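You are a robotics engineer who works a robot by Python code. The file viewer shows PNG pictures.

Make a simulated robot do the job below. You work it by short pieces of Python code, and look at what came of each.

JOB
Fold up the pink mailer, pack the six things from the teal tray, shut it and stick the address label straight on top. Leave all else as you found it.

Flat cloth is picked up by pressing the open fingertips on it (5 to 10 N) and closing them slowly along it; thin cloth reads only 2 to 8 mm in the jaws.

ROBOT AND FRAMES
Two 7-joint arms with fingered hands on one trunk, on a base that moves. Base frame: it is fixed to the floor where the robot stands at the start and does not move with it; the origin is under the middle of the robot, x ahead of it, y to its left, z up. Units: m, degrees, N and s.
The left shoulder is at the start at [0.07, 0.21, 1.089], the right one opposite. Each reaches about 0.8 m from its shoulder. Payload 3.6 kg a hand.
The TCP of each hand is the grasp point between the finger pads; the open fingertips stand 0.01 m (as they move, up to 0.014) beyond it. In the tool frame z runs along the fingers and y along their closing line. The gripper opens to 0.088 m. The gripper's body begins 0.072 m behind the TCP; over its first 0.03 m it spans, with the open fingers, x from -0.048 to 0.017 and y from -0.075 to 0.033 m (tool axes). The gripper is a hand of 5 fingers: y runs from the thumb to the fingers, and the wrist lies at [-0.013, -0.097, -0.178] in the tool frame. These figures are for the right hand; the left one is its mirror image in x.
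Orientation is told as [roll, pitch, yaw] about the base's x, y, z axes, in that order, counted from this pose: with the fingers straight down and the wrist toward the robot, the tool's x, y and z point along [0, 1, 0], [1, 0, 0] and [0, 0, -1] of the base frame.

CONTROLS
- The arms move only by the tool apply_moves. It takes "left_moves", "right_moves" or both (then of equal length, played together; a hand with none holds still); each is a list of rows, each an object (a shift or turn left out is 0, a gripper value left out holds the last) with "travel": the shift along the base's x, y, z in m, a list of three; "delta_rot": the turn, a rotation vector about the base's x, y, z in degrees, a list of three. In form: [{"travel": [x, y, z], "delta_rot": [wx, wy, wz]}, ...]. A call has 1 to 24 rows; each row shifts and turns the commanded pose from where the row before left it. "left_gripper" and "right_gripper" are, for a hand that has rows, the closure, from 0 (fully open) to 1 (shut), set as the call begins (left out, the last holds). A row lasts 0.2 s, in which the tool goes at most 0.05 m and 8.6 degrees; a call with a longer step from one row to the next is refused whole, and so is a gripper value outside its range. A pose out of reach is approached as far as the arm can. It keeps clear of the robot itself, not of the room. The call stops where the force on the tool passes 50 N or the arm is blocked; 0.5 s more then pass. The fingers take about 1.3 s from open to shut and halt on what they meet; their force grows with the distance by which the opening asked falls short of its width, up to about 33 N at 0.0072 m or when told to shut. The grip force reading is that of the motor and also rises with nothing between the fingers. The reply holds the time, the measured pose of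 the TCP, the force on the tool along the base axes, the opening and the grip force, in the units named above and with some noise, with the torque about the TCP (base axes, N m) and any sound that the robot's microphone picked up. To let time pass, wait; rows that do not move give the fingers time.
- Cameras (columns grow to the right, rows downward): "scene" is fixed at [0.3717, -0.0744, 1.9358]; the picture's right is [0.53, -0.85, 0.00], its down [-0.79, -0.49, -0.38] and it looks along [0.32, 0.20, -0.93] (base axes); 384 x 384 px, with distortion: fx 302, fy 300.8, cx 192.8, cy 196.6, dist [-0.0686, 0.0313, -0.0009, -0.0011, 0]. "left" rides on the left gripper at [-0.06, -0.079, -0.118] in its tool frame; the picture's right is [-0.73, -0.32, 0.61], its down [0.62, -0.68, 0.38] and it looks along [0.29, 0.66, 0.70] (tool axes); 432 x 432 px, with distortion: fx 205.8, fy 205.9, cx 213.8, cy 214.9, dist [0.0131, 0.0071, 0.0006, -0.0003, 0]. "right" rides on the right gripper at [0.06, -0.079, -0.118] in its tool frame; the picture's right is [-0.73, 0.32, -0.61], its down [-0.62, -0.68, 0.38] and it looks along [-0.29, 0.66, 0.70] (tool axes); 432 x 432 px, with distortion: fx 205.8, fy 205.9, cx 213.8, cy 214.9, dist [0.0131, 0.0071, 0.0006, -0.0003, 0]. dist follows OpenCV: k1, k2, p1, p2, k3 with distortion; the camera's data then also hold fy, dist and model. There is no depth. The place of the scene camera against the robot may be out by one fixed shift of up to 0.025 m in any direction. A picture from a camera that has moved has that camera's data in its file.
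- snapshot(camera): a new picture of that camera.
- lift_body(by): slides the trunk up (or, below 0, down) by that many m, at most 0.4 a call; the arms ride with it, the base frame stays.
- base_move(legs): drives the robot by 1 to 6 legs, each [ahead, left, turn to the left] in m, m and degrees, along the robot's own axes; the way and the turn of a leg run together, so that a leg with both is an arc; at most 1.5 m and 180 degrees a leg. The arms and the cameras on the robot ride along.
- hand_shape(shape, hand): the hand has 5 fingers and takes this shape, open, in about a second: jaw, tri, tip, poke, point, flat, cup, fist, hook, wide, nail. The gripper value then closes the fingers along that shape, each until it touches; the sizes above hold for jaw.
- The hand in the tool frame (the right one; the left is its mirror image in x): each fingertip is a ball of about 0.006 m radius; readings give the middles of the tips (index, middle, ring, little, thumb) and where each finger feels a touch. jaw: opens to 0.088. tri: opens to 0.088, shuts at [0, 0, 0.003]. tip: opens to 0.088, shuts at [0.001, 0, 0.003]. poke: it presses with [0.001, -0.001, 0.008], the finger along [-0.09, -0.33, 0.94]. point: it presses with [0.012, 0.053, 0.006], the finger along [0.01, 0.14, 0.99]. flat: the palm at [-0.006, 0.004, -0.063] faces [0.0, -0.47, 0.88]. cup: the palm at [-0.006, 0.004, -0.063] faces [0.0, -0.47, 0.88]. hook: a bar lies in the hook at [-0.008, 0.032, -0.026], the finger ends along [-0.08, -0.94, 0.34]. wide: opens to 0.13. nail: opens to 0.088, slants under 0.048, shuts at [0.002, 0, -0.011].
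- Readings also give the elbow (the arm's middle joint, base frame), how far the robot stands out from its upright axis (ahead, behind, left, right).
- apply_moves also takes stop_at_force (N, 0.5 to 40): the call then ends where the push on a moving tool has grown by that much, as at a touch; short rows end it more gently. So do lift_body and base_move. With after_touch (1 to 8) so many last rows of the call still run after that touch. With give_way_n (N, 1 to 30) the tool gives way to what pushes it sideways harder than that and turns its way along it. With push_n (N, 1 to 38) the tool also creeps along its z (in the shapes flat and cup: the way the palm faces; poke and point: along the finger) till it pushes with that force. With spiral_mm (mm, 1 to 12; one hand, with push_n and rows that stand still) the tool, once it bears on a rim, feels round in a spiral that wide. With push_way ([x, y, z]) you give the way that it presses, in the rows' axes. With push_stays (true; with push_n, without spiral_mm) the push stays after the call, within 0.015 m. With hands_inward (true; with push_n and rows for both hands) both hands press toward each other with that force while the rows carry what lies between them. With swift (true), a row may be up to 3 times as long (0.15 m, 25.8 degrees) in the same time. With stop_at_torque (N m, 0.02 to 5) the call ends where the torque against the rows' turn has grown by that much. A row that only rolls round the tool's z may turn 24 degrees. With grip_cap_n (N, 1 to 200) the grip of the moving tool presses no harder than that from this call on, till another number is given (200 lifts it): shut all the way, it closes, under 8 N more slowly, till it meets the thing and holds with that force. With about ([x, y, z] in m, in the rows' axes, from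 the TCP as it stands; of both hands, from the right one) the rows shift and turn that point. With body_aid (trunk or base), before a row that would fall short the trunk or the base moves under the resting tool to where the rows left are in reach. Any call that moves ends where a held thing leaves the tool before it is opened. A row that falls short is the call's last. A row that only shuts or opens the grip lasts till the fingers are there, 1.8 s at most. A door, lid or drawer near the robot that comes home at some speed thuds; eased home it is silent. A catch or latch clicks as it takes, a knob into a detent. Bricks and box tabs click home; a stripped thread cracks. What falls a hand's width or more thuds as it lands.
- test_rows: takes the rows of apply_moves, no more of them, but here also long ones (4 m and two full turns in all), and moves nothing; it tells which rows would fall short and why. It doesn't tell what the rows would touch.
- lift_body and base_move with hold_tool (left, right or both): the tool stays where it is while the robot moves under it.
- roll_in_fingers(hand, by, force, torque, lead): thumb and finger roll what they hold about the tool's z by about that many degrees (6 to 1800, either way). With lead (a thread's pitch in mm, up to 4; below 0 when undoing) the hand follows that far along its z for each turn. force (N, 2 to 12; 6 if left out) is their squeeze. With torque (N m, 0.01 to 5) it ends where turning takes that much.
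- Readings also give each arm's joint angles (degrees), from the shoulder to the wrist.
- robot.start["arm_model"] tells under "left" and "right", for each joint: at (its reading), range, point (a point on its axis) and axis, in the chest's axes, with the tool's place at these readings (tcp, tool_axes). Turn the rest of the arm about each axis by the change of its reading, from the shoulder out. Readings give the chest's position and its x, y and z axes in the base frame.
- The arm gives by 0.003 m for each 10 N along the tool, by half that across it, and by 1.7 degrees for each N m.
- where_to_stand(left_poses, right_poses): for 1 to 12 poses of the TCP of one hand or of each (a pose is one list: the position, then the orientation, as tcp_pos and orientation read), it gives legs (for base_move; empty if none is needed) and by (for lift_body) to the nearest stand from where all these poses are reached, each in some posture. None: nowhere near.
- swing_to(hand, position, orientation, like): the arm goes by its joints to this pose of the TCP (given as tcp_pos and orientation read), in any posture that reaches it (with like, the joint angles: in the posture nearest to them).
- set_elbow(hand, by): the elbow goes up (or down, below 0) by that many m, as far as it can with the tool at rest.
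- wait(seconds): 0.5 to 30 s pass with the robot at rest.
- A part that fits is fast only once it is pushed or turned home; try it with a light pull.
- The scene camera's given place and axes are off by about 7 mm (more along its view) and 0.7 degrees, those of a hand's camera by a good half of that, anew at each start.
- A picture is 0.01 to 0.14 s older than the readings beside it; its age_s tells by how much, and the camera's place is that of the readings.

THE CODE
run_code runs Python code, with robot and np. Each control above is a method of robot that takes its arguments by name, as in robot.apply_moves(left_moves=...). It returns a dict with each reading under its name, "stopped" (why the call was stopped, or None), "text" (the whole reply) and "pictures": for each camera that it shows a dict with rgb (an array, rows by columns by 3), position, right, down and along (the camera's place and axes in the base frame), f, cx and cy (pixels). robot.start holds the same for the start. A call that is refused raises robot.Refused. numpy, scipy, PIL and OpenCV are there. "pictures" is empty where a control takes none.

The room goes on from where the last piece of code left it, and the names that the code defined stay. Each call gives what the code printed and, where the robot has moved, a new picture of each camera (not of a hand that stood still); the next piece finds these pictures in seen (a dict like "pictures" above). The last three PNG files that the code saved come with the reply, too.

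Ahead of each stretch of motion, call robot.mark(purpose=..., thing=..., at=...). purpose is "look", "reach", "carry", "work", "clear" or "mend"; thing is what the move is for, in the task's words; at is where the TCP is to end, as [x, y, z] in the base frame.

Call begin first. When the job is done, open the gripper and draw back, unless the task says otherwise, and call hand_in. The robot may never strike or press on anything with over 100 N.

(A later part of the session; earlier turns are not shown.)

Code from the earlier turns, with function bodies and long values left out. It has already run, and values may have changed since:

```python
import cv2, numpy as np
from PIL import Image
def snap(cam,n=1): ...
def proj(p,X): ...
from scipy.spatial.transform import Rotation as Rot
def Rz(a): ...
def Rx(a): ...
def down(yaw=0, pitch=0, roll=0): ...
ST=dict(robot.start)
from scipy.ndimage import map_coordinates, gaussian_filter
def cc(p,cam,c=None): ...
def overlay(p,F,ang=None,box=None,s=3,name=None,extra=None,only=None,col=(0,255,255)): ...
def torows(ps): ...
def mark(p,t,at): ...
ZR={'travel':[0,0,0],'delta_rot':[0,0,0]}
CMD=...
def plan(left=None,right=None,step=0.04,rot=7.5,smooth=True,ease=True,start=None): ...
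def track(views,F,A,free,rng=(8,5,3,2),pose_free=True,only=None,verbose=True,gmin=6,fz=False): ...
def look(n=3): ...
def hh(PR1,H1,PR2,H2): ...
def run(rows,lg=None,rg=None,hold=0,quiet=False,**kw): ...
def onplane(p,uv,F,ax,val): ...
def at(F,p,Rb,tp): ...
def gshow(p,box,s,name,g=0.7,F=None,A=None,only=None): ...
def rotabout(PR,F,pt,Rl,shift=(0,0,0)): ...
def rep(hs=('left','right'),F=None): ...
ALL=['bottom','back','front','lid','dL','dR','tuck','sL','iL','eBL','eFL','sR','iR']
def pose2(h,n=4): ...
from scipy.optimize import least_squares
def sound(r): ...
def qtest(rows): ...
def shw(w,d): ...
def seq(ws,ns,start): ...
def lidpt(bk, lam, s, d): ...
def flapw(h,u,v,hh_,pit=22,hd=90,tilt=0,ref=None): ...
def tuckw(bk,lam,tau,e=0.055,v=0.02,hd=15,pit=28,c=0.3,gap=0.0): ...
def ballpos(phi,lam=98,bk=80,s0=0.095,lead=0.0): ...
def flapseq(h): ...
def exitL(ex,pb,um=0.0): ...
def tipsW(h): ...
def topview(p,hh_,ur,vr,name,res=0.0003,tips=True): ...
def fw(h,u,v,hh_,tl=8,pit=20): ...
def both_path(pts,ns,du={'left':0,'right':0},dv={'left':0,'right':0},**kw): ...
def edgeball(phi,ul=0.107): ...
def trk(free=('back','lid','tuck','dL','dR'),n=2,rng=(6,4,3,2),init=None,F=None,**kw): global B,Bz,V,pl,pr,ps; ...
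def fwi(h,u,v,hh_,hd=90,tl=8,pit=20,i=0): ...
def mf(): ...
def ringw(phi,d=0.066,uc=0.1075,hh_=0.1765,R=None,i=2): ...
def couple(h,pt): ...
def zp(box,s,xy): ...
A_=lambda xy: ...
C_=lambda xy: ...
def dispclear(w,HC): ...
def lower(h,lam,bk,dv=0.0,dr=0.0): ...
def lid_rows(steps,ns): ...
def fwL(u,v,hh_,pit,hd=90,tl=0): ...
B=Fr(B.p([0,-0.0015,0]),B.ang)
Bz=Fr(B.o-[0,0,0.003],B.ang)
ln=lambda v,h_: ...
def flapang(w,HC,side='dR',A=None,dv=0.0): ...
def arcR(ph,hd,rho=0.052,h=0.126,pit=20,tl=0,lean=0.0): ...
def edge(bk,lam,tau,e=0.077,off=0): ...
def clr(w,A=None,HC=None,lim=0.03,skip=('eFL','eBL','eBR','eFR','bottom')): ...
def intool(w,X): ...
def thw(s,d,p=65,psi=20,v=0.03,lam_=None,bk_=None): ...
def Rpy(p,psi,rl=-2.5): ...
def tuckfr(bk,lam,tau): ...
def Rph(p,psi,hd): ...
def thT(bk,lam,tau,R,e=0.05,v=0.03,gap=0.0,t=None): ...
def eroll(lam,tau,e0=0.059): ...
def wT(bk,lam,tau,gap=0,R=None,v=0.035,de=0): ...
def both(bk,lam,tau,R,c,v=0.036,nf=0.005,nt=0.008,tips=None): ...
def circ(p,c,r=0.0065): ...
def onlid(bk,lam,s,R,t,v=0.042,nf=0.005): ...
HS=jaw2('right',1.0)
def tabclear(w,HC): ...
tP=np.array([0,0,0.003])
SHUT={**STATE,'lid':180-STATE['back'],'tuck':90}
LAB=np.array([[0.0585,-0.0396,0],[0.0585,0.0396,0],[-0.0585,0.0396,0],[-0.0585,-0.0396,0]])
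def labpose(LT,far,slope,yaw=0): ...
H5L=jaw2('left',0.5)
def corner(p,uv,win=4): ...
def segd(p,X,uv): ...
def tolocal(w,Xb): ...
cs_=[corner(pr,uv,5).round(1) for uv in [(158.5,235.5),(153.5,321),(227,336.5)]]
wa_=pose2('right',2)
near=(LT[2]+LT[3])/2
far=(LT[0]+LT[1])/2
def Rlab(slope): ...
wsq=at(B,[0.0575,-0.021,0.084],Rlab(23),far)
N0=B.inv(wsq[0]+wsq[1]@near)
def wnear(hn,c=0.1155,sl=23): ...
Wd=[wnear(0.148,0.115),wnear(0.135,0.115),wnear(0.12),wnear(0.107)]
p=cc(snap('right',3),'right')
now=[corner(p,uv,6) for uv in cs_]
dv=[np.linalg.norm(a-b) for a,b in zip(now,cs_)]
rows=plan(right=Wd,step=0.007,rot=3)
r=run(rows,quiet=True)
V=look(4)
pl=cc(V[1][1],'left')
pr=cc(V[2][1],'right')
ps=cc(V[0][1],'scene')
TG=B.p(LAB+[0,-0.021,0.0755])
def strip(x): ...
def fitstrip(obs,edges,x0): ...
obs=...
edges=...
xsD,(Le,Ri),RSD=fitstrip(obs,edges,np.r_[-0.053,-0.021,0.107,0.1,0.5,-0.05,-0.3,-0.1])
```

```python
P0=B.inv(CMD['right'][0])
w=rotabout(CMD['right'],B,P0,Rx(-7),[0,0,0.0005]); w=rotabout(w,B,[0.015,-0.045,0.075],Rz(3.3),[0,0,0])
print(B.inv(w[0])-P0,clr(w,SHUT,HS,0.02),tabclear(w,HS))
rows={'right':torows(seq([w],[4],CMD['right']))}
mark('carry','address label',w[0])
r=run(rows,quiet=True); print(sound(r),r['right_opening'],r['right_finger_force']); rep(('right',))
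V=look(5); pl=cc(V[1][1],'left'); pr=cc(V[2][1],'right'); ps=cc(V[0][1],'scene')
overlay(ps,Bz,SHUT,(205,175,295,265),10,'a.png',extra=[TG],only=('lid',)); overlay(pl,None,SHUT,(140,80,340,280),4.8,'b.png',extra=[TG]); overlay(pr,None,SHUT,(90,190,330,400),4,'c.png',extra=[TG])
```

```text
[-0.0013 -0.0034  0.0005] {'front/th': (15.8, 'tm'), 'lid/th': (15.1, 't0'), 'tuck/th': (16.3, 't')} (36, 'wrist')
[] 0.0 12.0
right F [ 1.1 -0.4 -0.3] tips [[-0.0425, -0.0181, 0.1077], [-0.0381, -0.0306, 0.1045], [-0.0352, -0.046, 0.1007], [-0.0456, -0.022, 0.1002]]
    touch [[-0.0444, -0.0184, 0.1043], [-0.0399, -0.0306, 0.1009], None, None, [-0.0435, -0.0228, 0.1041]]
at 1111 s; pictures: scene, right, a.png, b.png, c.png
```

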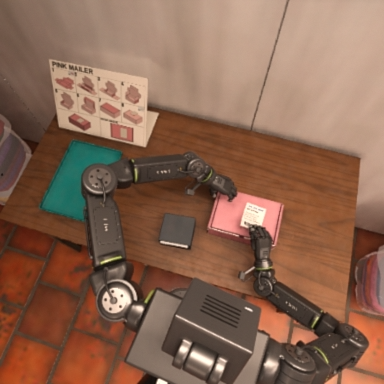

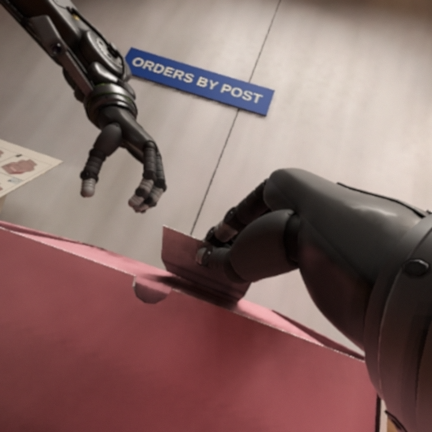

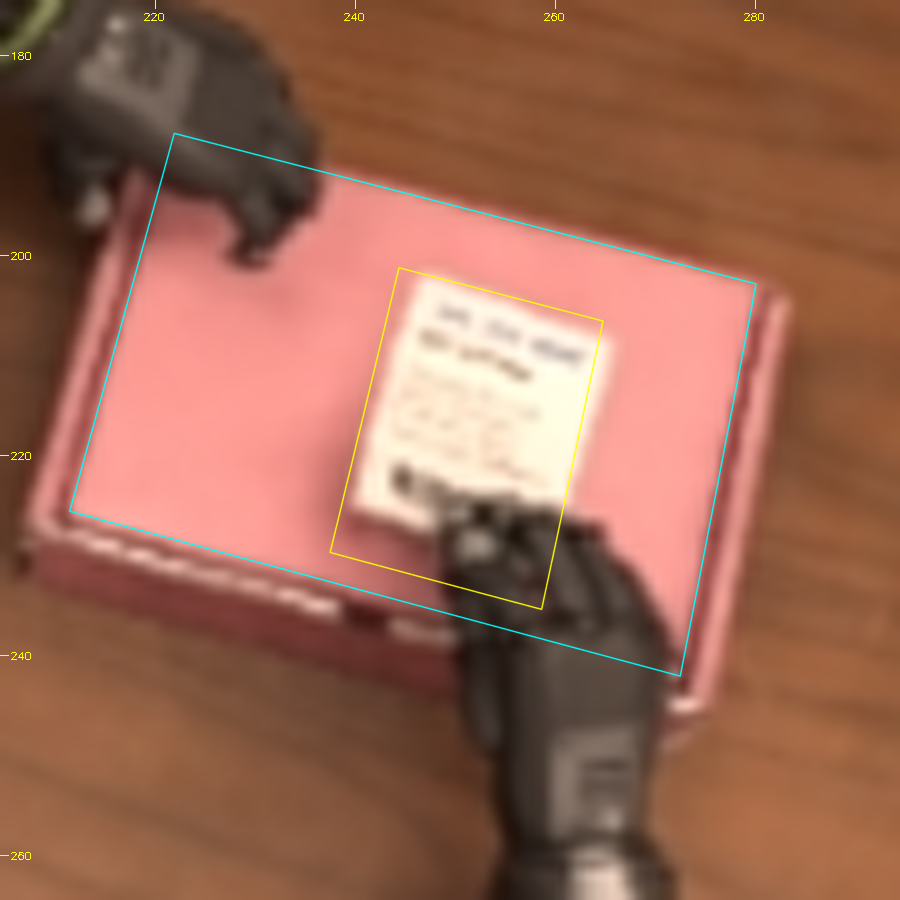

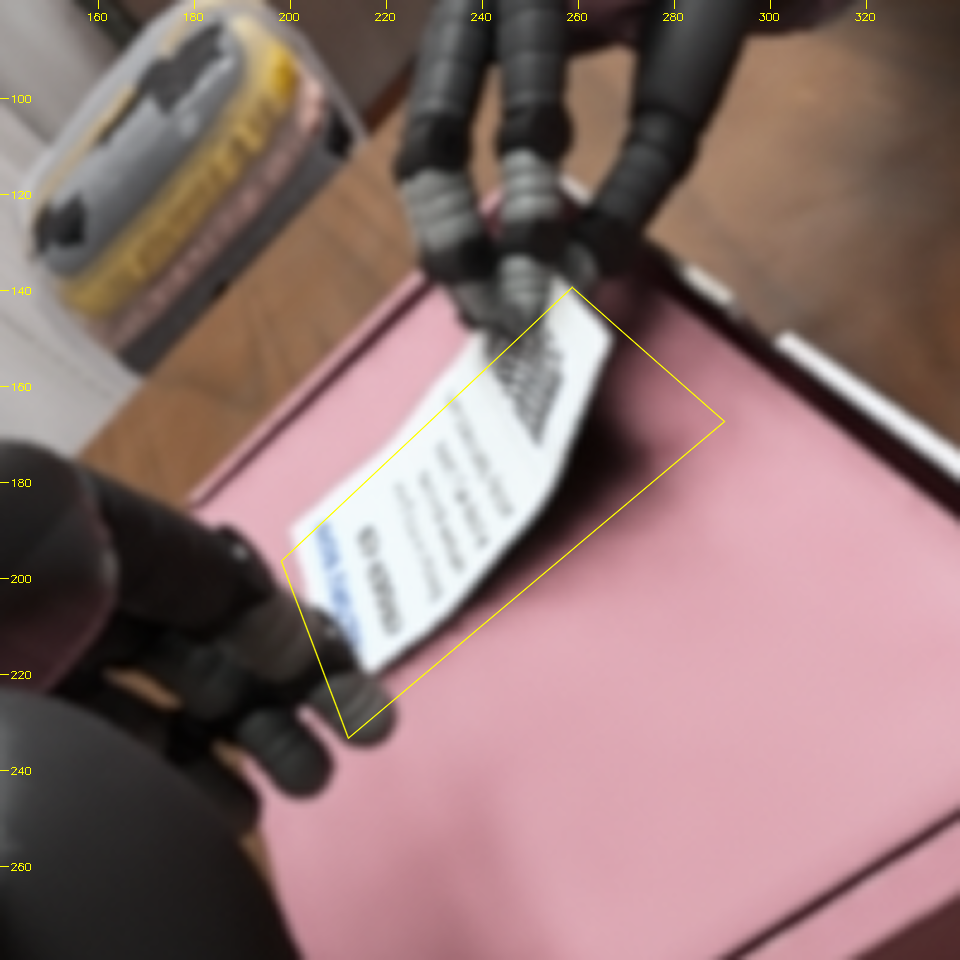

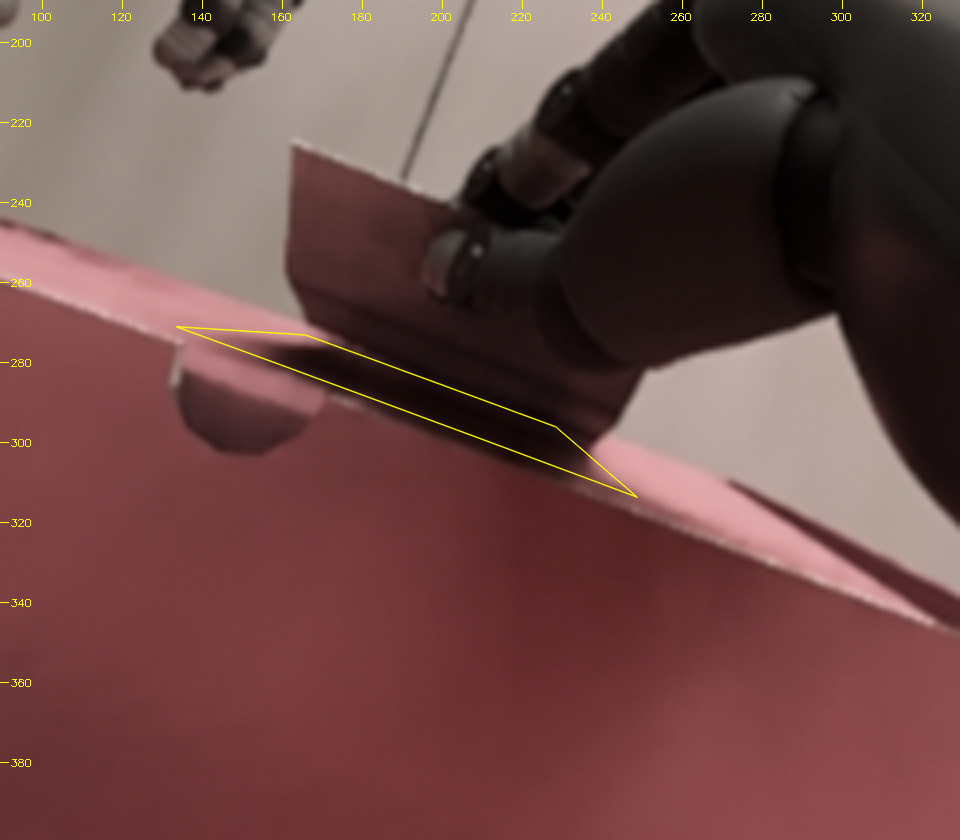

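```python
ps=cc(snap('scene',12),'scene')
def edgepts(p,A,Bp,n=14,half=3.0,ch=2):
    # sub-pixel edge points (mid-level crossing of the blue channel) across the segment A-B; label side is at +normal
    A=np.array(A,float); Bp=np.array(Bp,float); t=(Bp-A)/np.linalg.norm(Bp-A); nr=np.array([-t[1],t[0]]); out=[]; ss=np.arange(-half,half+.01,.1)
    for f in np.linspace(0.1,0.9,n):
        Q=A+(Bp-A)*f+ss[:,None]*nr; g=map_coordinates(p['rgbf'][...,ch],[Q[:,1],Q[:,0]],order=3); d=np.gradient(g); d=np.clip(d-0.3*d.max(),0,None); out.append((Q*d[:,None]).sum(0)/d.sum())
    return np.array(out)
def lineB(p,P,h=0.075):
    X=np.array([onplane(p,q,B,2,h)[:2] for q in P]); c=X.mean(0); d=np.linalg.svd(X-c)[2][0]; a=np.degrees(np.arctan2(d[1],d[0])); return c.round(4),round((a+45)%90-45,2)
print('far',lineB(ps,edgepts(ps,(246.3,201.6),(265.8,208.4))))
print('right',lineB(ps,edgepts(ps,(265.8,208.4),(263,219))))
print('left',lineB(ps,edgepts(ps,(242.8,214),(246.3,201.6))))
print('lid back',lineB(ps,edgepts(ps,(238,191.3),(279,202),ch=0)))
print('lid right',lineB(ps,edgepts(ps,(280.2,204),(274,238),ch=0,half=2)))
print('lid left',lineB(ps,edgepts(ps,(211.8,224),(218.5,200),ch=0,half=2)))
gshow(ps,(232,192,276,236),20,'a.png',1.0)
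obs=[(pr,'NL',(162.8,224.3),1),(ps,'NL',(239.4,225.4),.5),(ps,'FL',(246.2,201.3),.5),(ps,'FR',(266.0,208.4),.5),(pl,'NL',(267.3,149.8),1.5),(pl,'FR',(199.8,190),1.5)]
edges=[(pr,'N',(203,241),1),(ps,'R',(262.5,221),.5),(pl,'R',(218,173),1.5),(pl,'R',(238.5,149.5),1.5),(pl,'L',(217,219.7),1.5),(pl,'L',(234,207),1.5),(pl,'L',(254.5,183),1.5),(pl,'N',(256,137.3),1.5)]
xsD,(Le,Ri),RSD=fitstrip(obs,edges,xsD)
print('far edge yaw',np.degrees(np.arctan2(-RSD[0,1],RSD[1,1])).round(1))
```

```text
far (array([ 0.0551, -0.0273]), np.float64(-6.52))
right (array([ 0.0303, -0.0651]), np.float64(-3.55))
left (array([0.033 , 0.0122]), np.float64(-5.31))
lid back (array([ 0.091 , -0.0294]), np.float64(-0.17))
lid right (array([ 0.015, -0.114]), np.float64(-0.71))
lid left (array([-0.0136,  0.1145]), np.float64(0.05))
rms 0.56 axis [0.056 0.996 0.07 ] root [ 0.781 -0.001 -0.624] bend [-30.   -9.2]
L [[-0.0511, 0.0159, 0.1123], [-0.0207, 0.0159, 0.088], [0.0178, 0.0141, 0.0821], [0.0568, 0.0119, 0.0825]] 
R [[-0.0556, -0.0628, 0.1068], [-0.0251, -0.0628, 0.0825], [0.0134, -0.0646, 0.0766], [0.0523, -0.0668, 0.077]]
far edge yaw -3.2
at 1111 s; pictures: a.png
```

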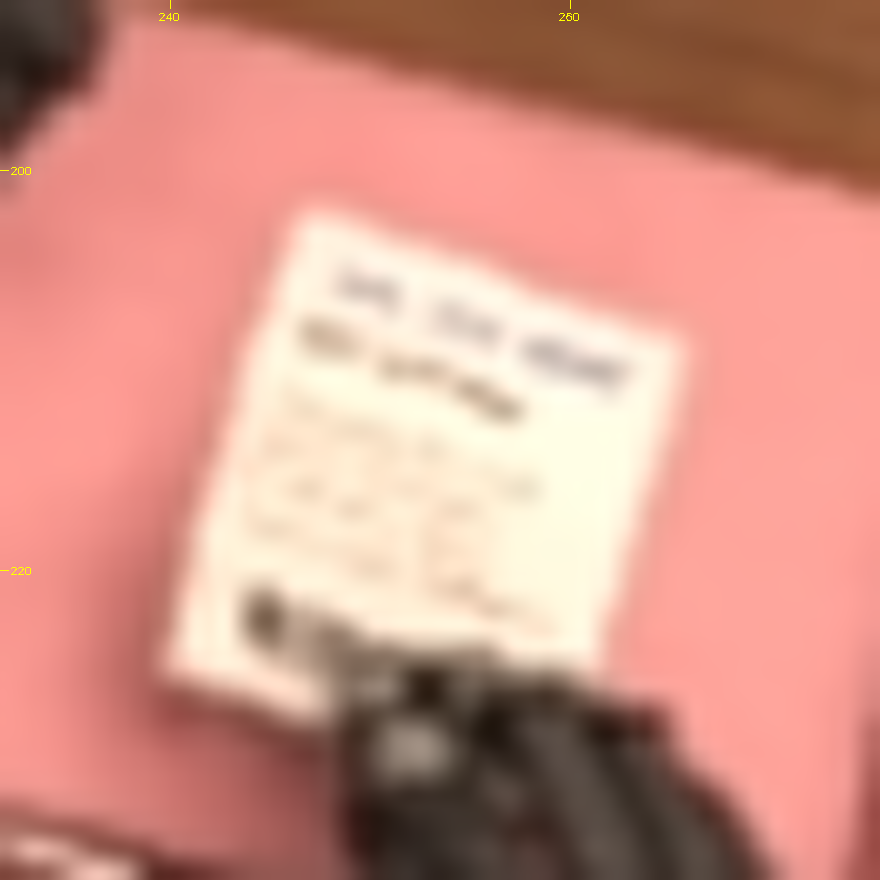

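```python
P0=B.inv(CMD['right'][0])
w=rotabout(CMD['right'],B,P0,Rz(3.6)@Rx(-3.5),[0.001,0,0.0])
rows={'right':torows(seq([w],[3],CMD['right']))}
mark('carry','address label',w[0])
r=run(rows,quiet=True); print(sound(r),r['right_opening'],r['right_finger_force']); rep(('right',))
V=look(5); pl=cc(V[1][1],'left'); pr=cc(V[2][1],'right'); ps=cc(V[0][1],'scene')
print('far',lineB(ps,edgepts(ps,(245,201.8),(264.8,207.5))))
print('right',lineB(ps,edgepts(ps,(264.8,207.5),(262.5,218))))
print('left',lineB(ps,edgepts(ps,(242.3,213),(245,201.8))))
overlay(ps,Bz,SHUT,(205,175,295,265),10,'a.png',extra=[TG],only=('lid',)); overlay(pl,None,SHUT,(140,80,340,280),4.8,'b.png',extra=[TG]); overlay(pr,None,SHUT,(90,190,330,400),4,'c.png',extra=[TG])
```

```text
[] 0.0 11.5
right F [-0.2  0.6  0.2] tips [[-0.0408, -0.0217, 0.1057], [-0.0357, -0.0308, 0.1042], [-0.0321, -0.0452, 0.1014], [-0.0437, -0.0231, 0.1006]]
    touch [[-0.0412, -0.0206, 0.1049], [-0.0393, -0.0307, 0.1008], None, None, [-0.0412, -0.0235, 0.1027]]
far (array([ 0.0563, -0.0229]), np.float64(-5.01))
right (array([ 0.0334, -0.0654]), np.float64(-4.2))
left (array([0.0337, 0.012 ]), np.float64(-4.44))
at 1112 s; pictures: scene, right, a.png, b.png, c.png
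```

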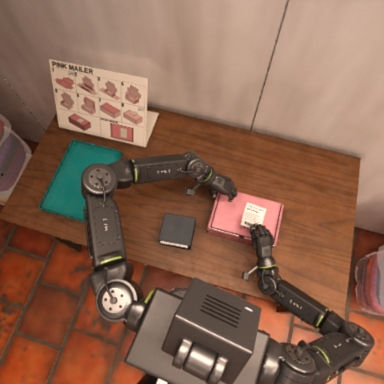

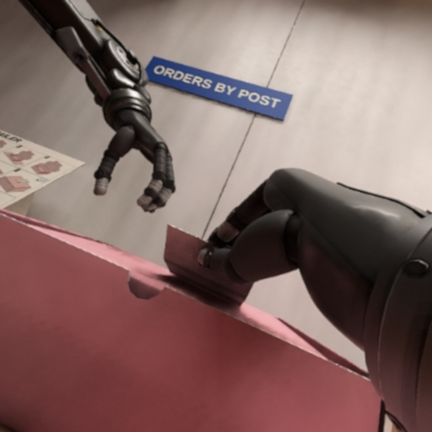

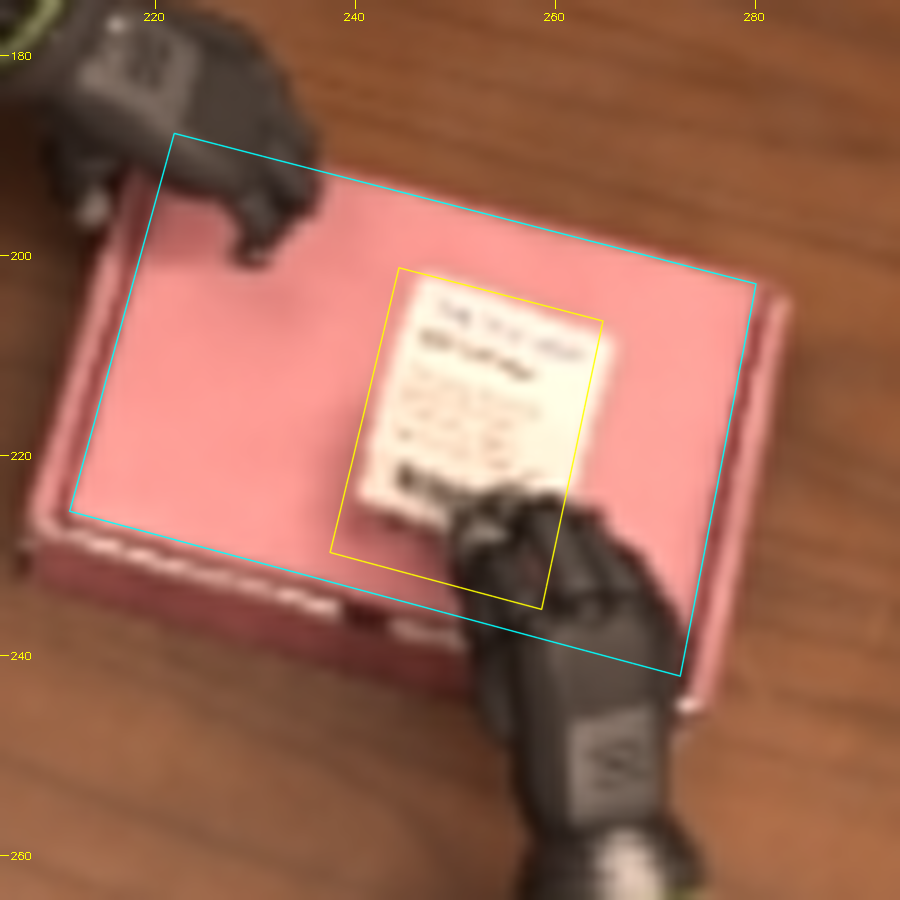

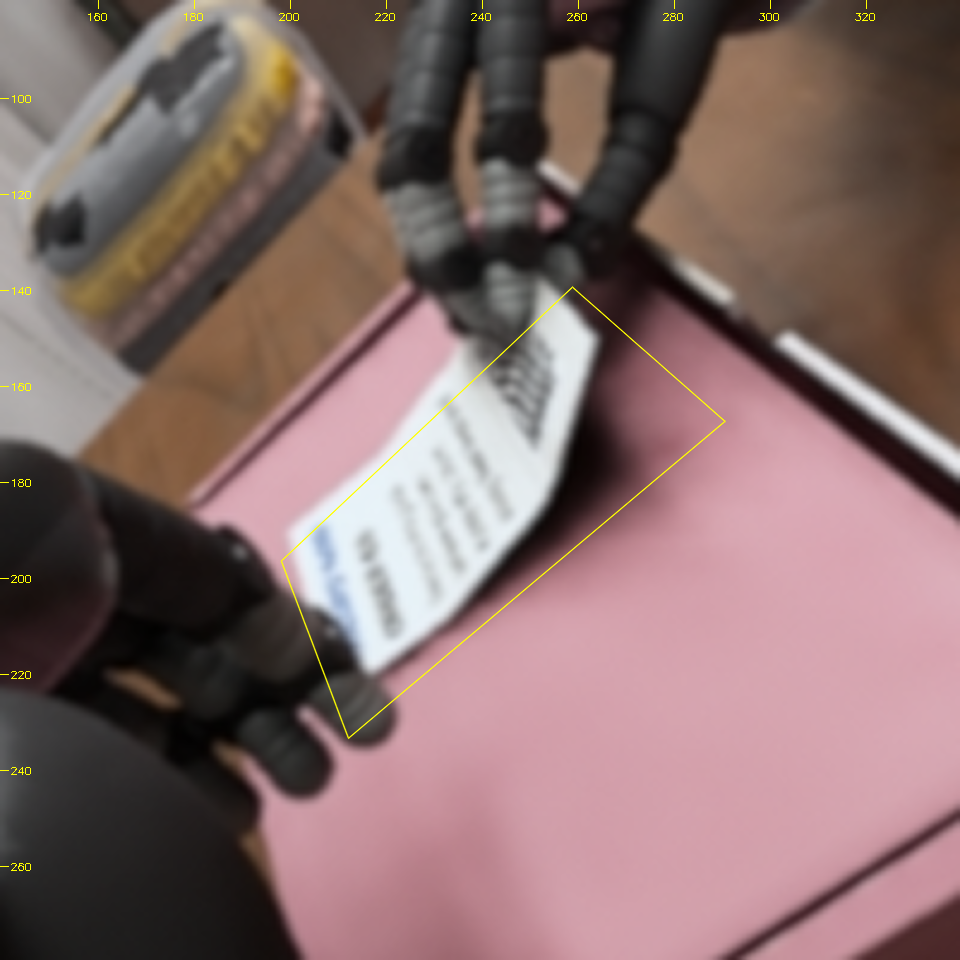

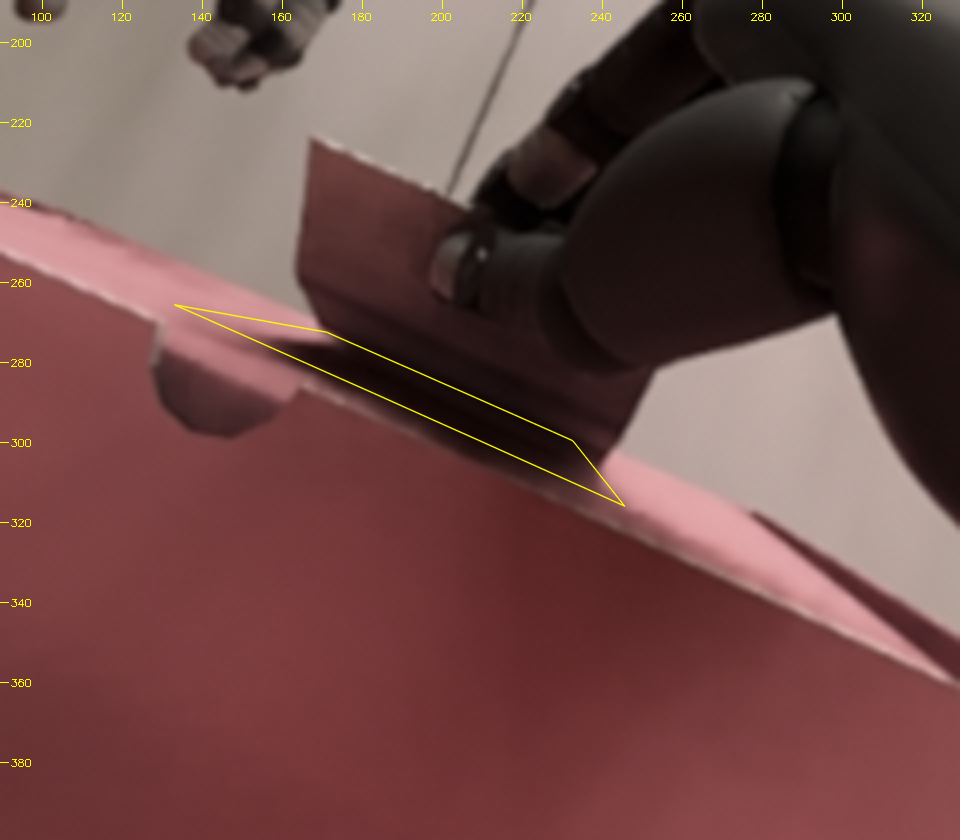

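```python
P0=B.inv(CMD['right'][0])
w=rotabout(CMD['right'],B,P0+[0.01,0,0],Rz(4.2),[0,0,0.0])
rows={'right':torows(seq([w],[3],CMD['right']))}
mark('carry','address label',w[0])
r=run(rows,hold=2,quiet=True); print(sound(r),r['right_opening'],r['right_finger_force']); rep(('right',)); mf(); print(np.array(ST['right_fingertips']).round(4))
V=look(5); pl=cc(V[1][1],'left'); pr=cc(V[2][1],'right'); ps=cc(V[0][1],'scene')
print('far',lineB(ps,edgepts(ps,(245,201.8),(264.8,207.5))))
print('right',lineB(ps,edgepts(ps,(264.8,207.5),(262.5,218))))
print('left',lineB(ps,edgepts(ps,(242.3,213),(245,201.8))))
print('lid back',lineB(ps,edgepts(ps,(238,191.3),(279,202),ch=0)))
overlay(ps,Bz,SHUT,(205,175,295,265),10,'a.png',extra=[TG],only=('lid',)); overlay(pl,None,SHUT,(140,80,340,280),4.8,'b.png',extra=[TG]); overlay(pr,None,SHUT,(90,190,330,400),4,'c.png',extra=[TG])
```

```text
[] 0.0 11.9
right F [-0.3 -0.1 -0.3] tips [[-0.041, -0.0214, 0.1052], [-0.0357, -0.0296, 0.104], [-0.0305, -0.0442, 0.101], [-0.0434, -0.0232, 0.0997]]
    touch [[-0.042, -0.0209, 0.1043], [-0.0395, -0.0293, 0.1001], None, None, [-0.041, -0.0241, 0.1027]]
left mean F [ 0.31 -0.11 -0.46]
right mean F [ 0.79  0.75 -0.16]
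[[ 0.0014  0.0019  0.0024]
 [-0.0084  0.0024  0.002 ]
 [-0.0237  0.0007 -0.0015]
 [-0.0348 -0.0004 -0.0111]
 [ 0.0003 -0.0042  0.0017]]
far (array([ 0.0566, -0.0229]), np.float64(-2.0))
right (array([ 0.0333, -0.0631]), np.float64(-1.65))
left (array([0.0336, 0.0147]), np.float64(-2.55))
lid back (array([ 0.0909, -0.0294]), np.float64(-0.14))
at 1113 s; pictures: scene, right, a.png, b.png, c.png
```

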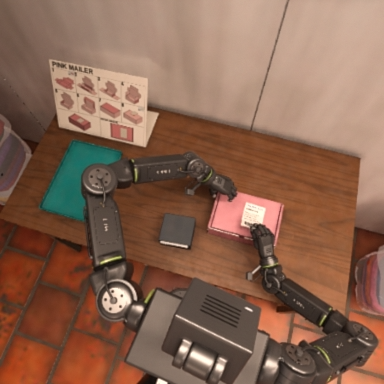

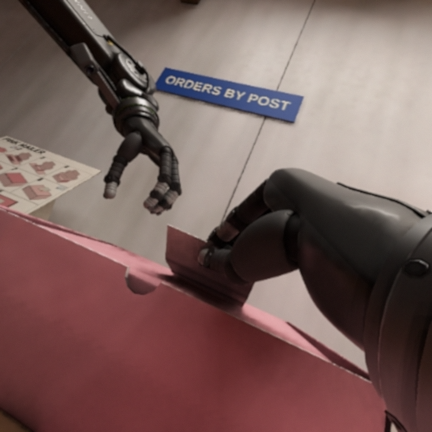

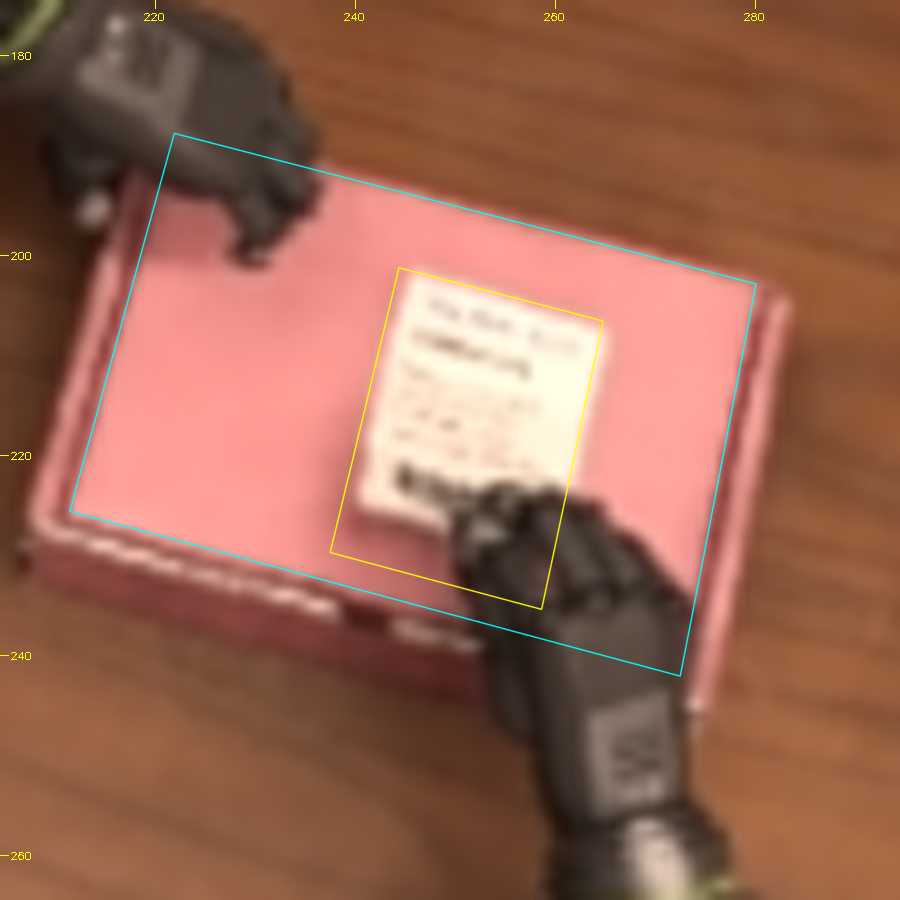

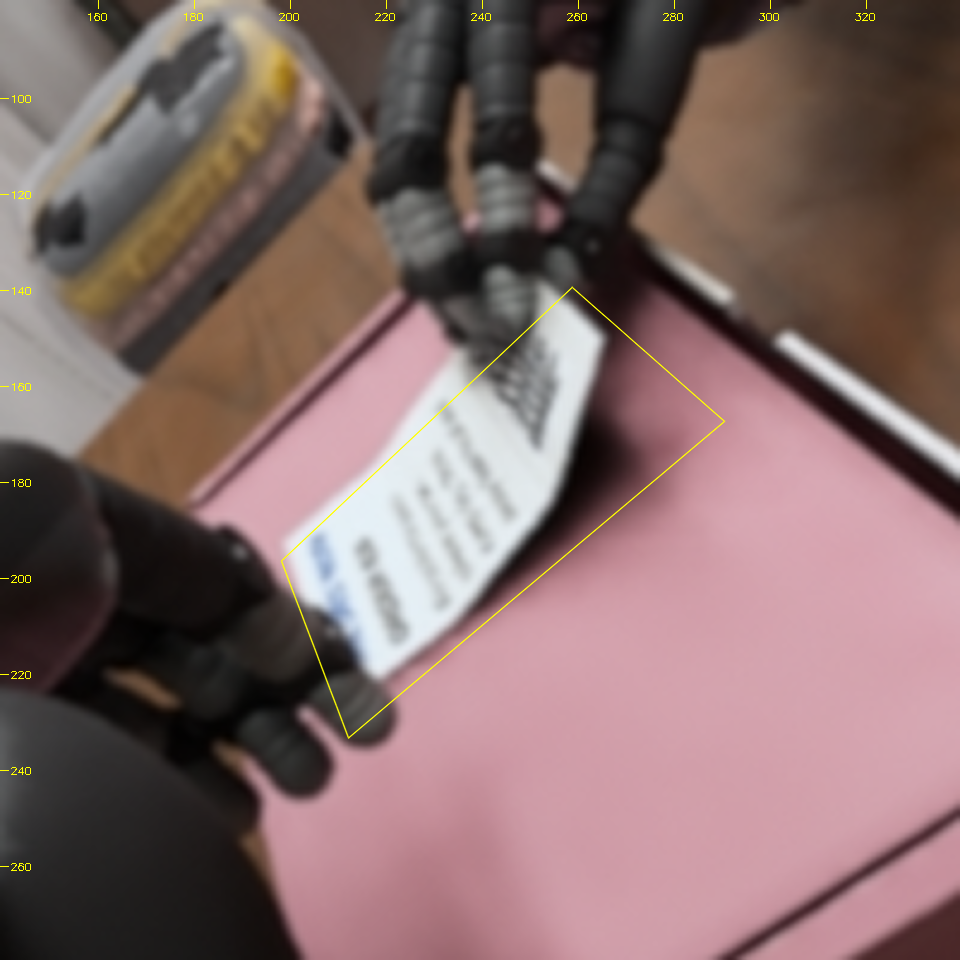

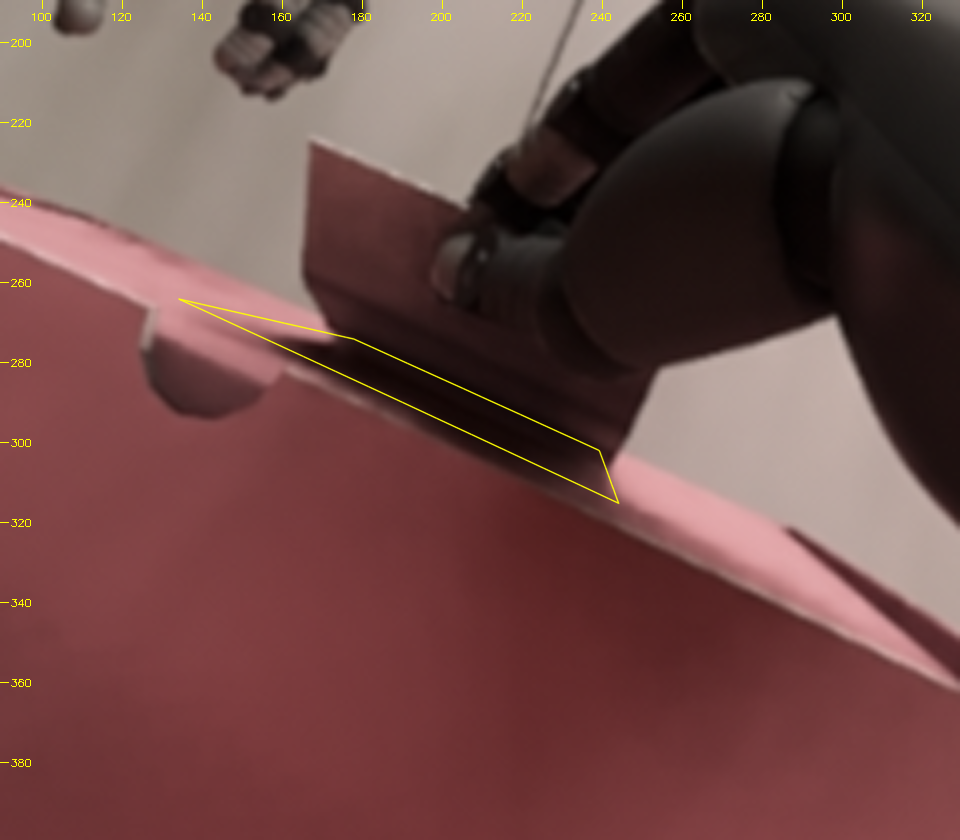

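```python
CMD['left']=pose2('left',2)
P0=B.inv(CMD['right'][0]); wr=rotabout(CMD['right'],B,P0+[0.01,0,0],Rz(2.4),[0,0,0.0])
RPs=down(-90,0)
wl1=at(B,[0.036,0.010,0.112],down(-90,1),tP); wl2=at(B,[0.036,-0.0225,0.093],RPs,tP); wl3=at(B,[0.036,-0.0225,0.075],RPs,tP)
lr=plan(left=[wl1,wl2],step=0.024,rot=5)['left']; N=len(lr)
rows={'left':lr,'right':torows(seq([wr],[2],CMD['right']))+[ZR]*(N-2)}
print(N,qtest(rows),hh(wl3,H5L,wr,HS))
mark('reach','address label',wl2[0])
r=run(rows,quiet=True); print(sound(r)); rep()
pl=cc(snap('left',3),'left'); ps=cc(snap('scene',3),'scene')
overlay(ps,Bz,SHUT,(205,175,295,265),10,'a.png',extra=[TG],only=('lid',)); overlay(pl,None,SHUT,(140,100,380,340),4,'b.png',extra=[TG])
```

```text
7 every row is in reach (40, 'f0p', 'f3')
[]
left F [-1.   0.3 -0.8] tips [[0.0338, -0.0526, 0.0921], [0.0478, -0.0517, 0.0927], [0.062, -0.0515, 0.0953], [0.038, 0.0042, 0.0918]]
    touch [None, None, None, None, None]
right F [-0.8  0.7 -0.5] tips [[-0.0411, -0.0183, 0.1071], [-0.0327, -0.0307, 0.1053], [-0.0283, -0.0451, 0.1013], [-0.0411, -0.0269, 0.0983]]
    touch [[-0.0405, -0.0181, 0.1039], [-0.0325, -0.0303, 0.1018], None, None, [-0.041, -0.0266, 0.1023]]
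at 1116 s; pictures: scene, left, a.png, b.png
```

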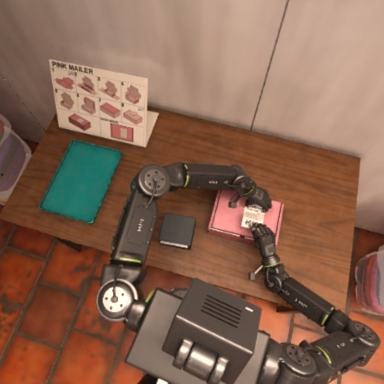

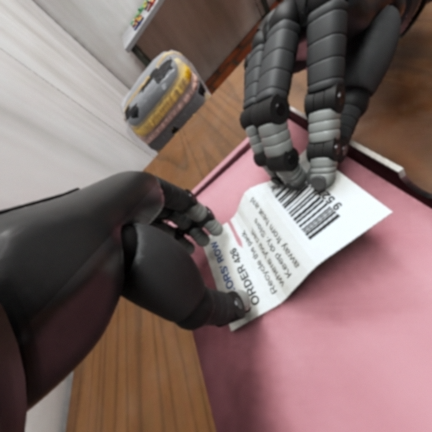

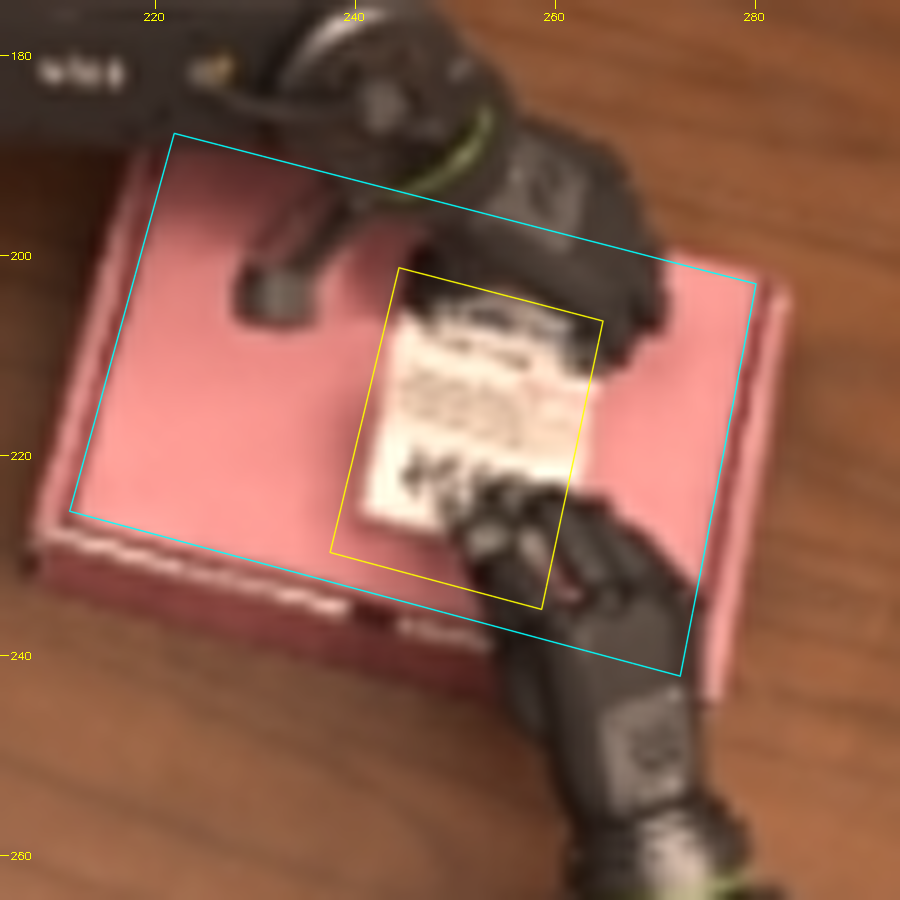

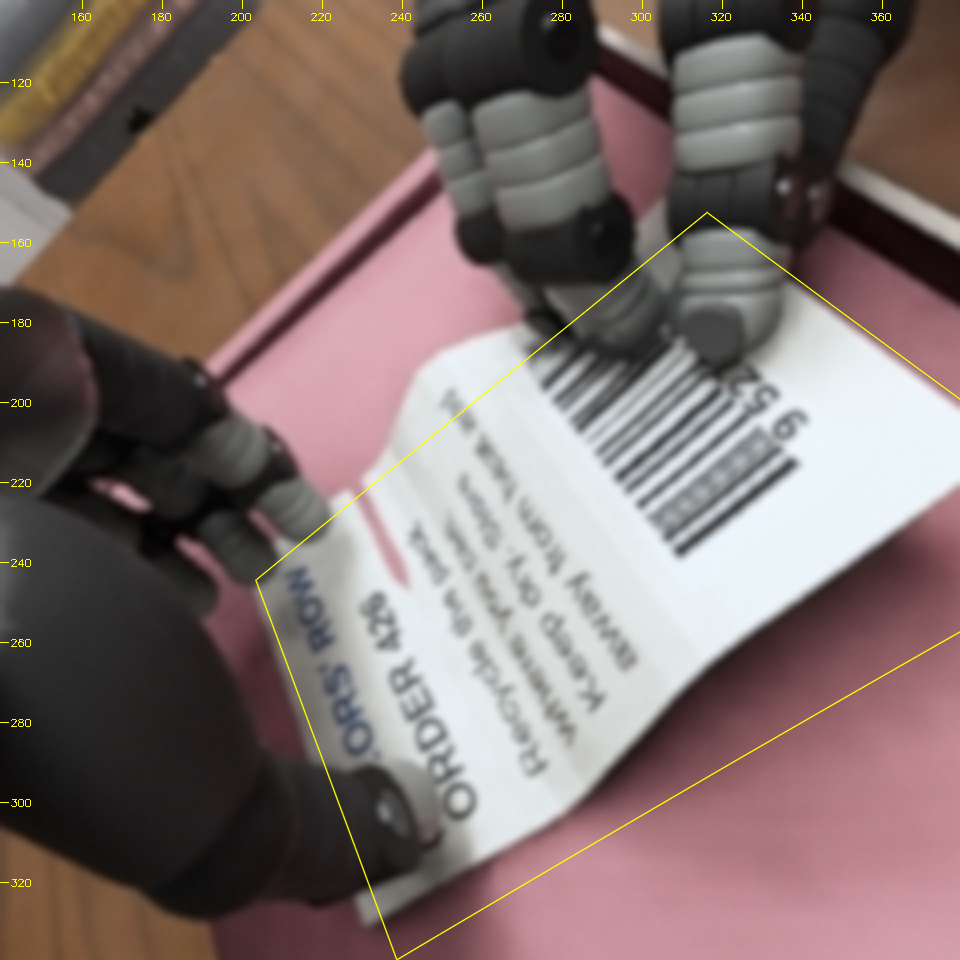

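```python
Bold=B
pl=cc(snap('left',5),'left'); ps=cc(snap('scene',6),'scene'); pr=cc(snap('right',3),'right')
V=[('scene',snap('scene',4)),('left',snap('left',3)),('right',snap('right',2))]
Bn,An=track(V,Bz,SHUT,['back'],only=ALL,rng=(5,3,2)); print(B.inv(Bn.o).round(4),Bn.ang-B.ang)
topview(pl,0.0755,(-0.10,0.11),(-0.135,0.135),'a.png',0.00028,False)
overlay(pl,None,SHUT,None,2.3,'b.png'); overlay(pr,None,SHUT,(90,190,330,400),4,'c.png',extra=[TG])
```

```text
track [0.0085 0.1869] 0.6 {'back': 83.5} med 0.41 [166, 8, 93]
[ 0.0003 -0.0019 -0.003 ] 0.4426570629319144
at 1116 s; pictures: a.png, b.png, c.png
```

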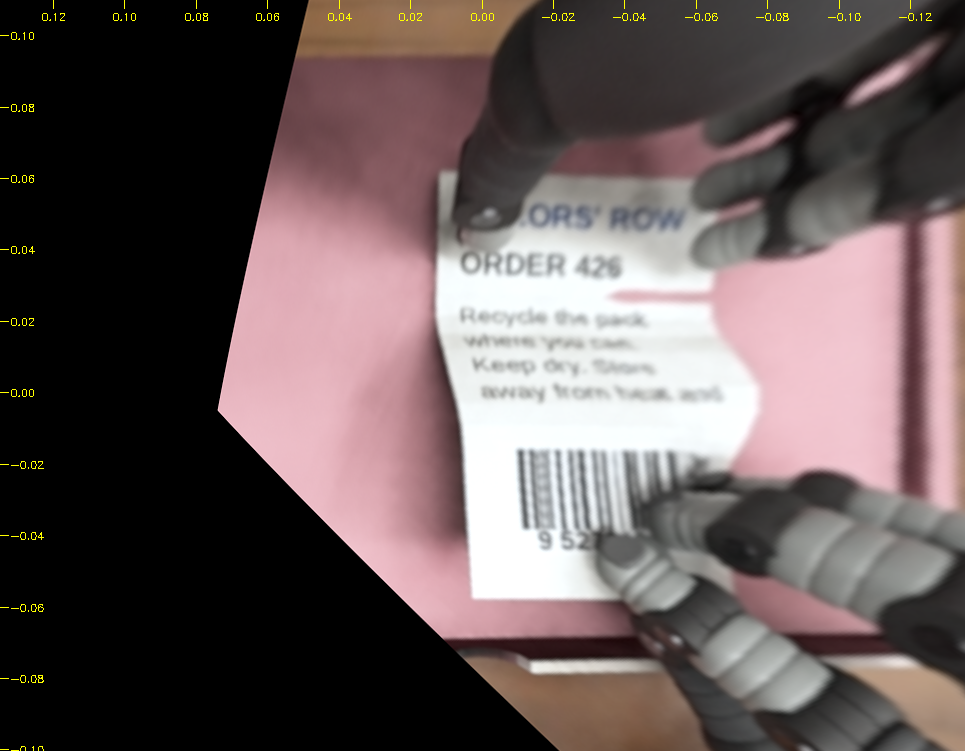

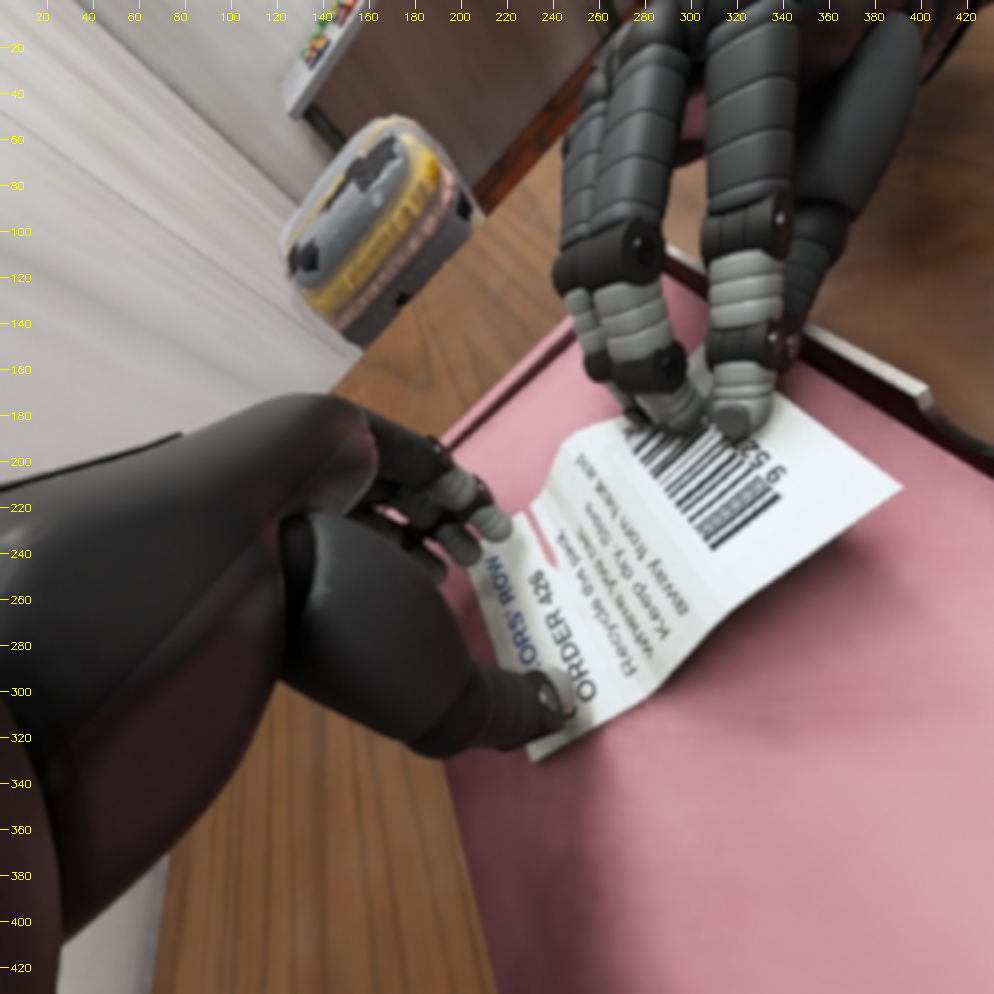

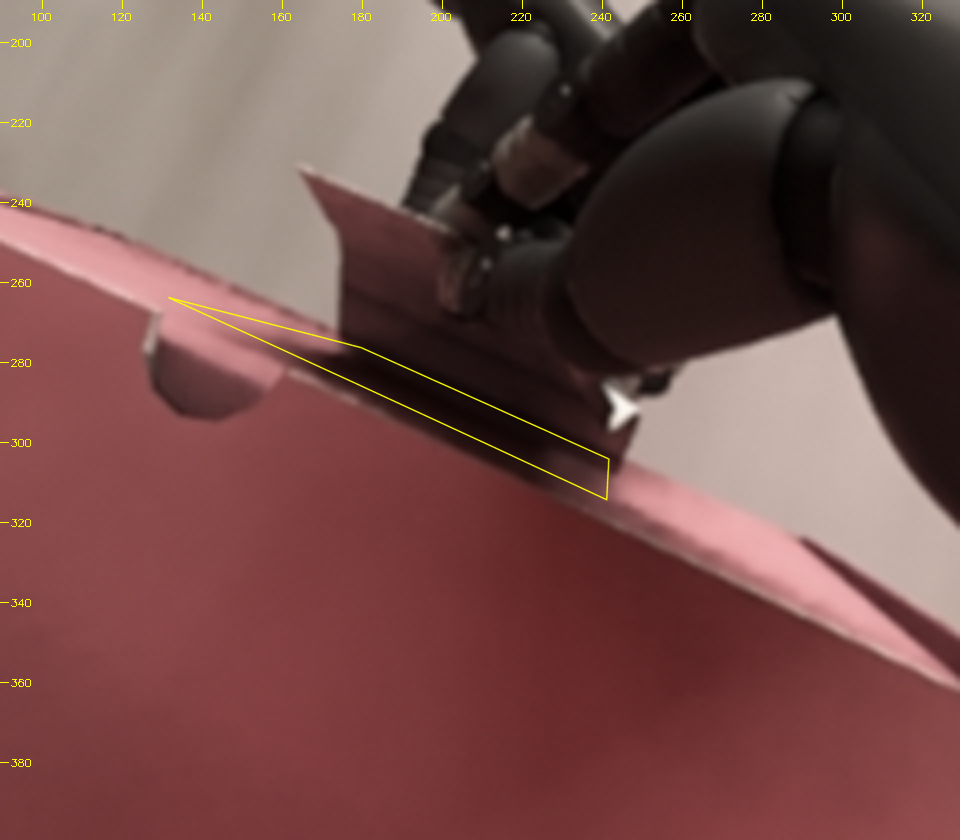

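```python
wl3=shw(CMD['left'],[-0.002,-0.003,-0.018])
rows={'left':torows(seq([shw(CMD['left'],[-0.002,-0.003,-0.006]),wl3],[2,4],CMD['left']))}
mark('work','address label',wl3[0])
r=run(rows,quiet=True,stop_at_force=8); print(sound(r)); rep()
pl=cc(snap('left',3),'left'); overlay(pl,None,SHUT,None,2.3,'b.png')
```

```text
t 1117.7 stopped: stopped in row 6 (left hand): the force on the tool changed by as much as was asked; the commanded pose now lies on the row's line, as far along as the tool got
  left [0.8211, -0.0619, 0.8699] [0.0, 0.0, -73.3] F [0.6, -0.1, 2.3] M [-0.07, -0.06, -0.01] open 0.0443 grip 0.0 q [92.2, 15.7, -116.7, 76.3, -53.7, 34.0, 135.6]
  | left_touch: [-, [0.0124, 0.0274, 0.0096], -, -, -]
  | right_touch: [[0.0027, 0.0004, 0.0035], [-0.0066, -0.0008, 0.0027], -, -, [-0.0011, -0.0005, 0.002]]
  | left joints allow a turn about the tool's z of: [50.0, -20.0]
  | stopped in row 6 (left hand): the force on the tool changed by as much as was asked; the commanded pose now lies on the row's line, as far along as the tool got
  err left [0. 0. 0.] [0. 0. 0.]
["stopped in row 6 (left hand): the force on the tool changed by as much as was asked; the commanded pose now lies on the row's line, as far along as the tool got"]
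left F [ 0.5 -0.3  2.3] tips [[0.0311, -0.0553, 0.0824], [0.0451, -0.0545, 0.0831], [0.0593, -0.0543, 0.0857], [0.036, 0.0016, 0.0831]]
    touch [None, [0.0484, -0.0544, 0.0761], None, None, None]
right F [-1.1  0.  -0.3] tips [[-0.0381, -0.0227, 0.1058], [-0.0335, -0.0308, 0.1041], [-0.0282, -0.0452, 0.1011], [-0.0416, -0.0254, 0.0998]]
    touch [[-0.0403, -0.0213, 0.1038], [-0.0359, -0.0293, 0.1013], None, None, [-0.0395, -0.0253, 0.1028]]
at 1118 s; pictures: scene, left, b.png
```

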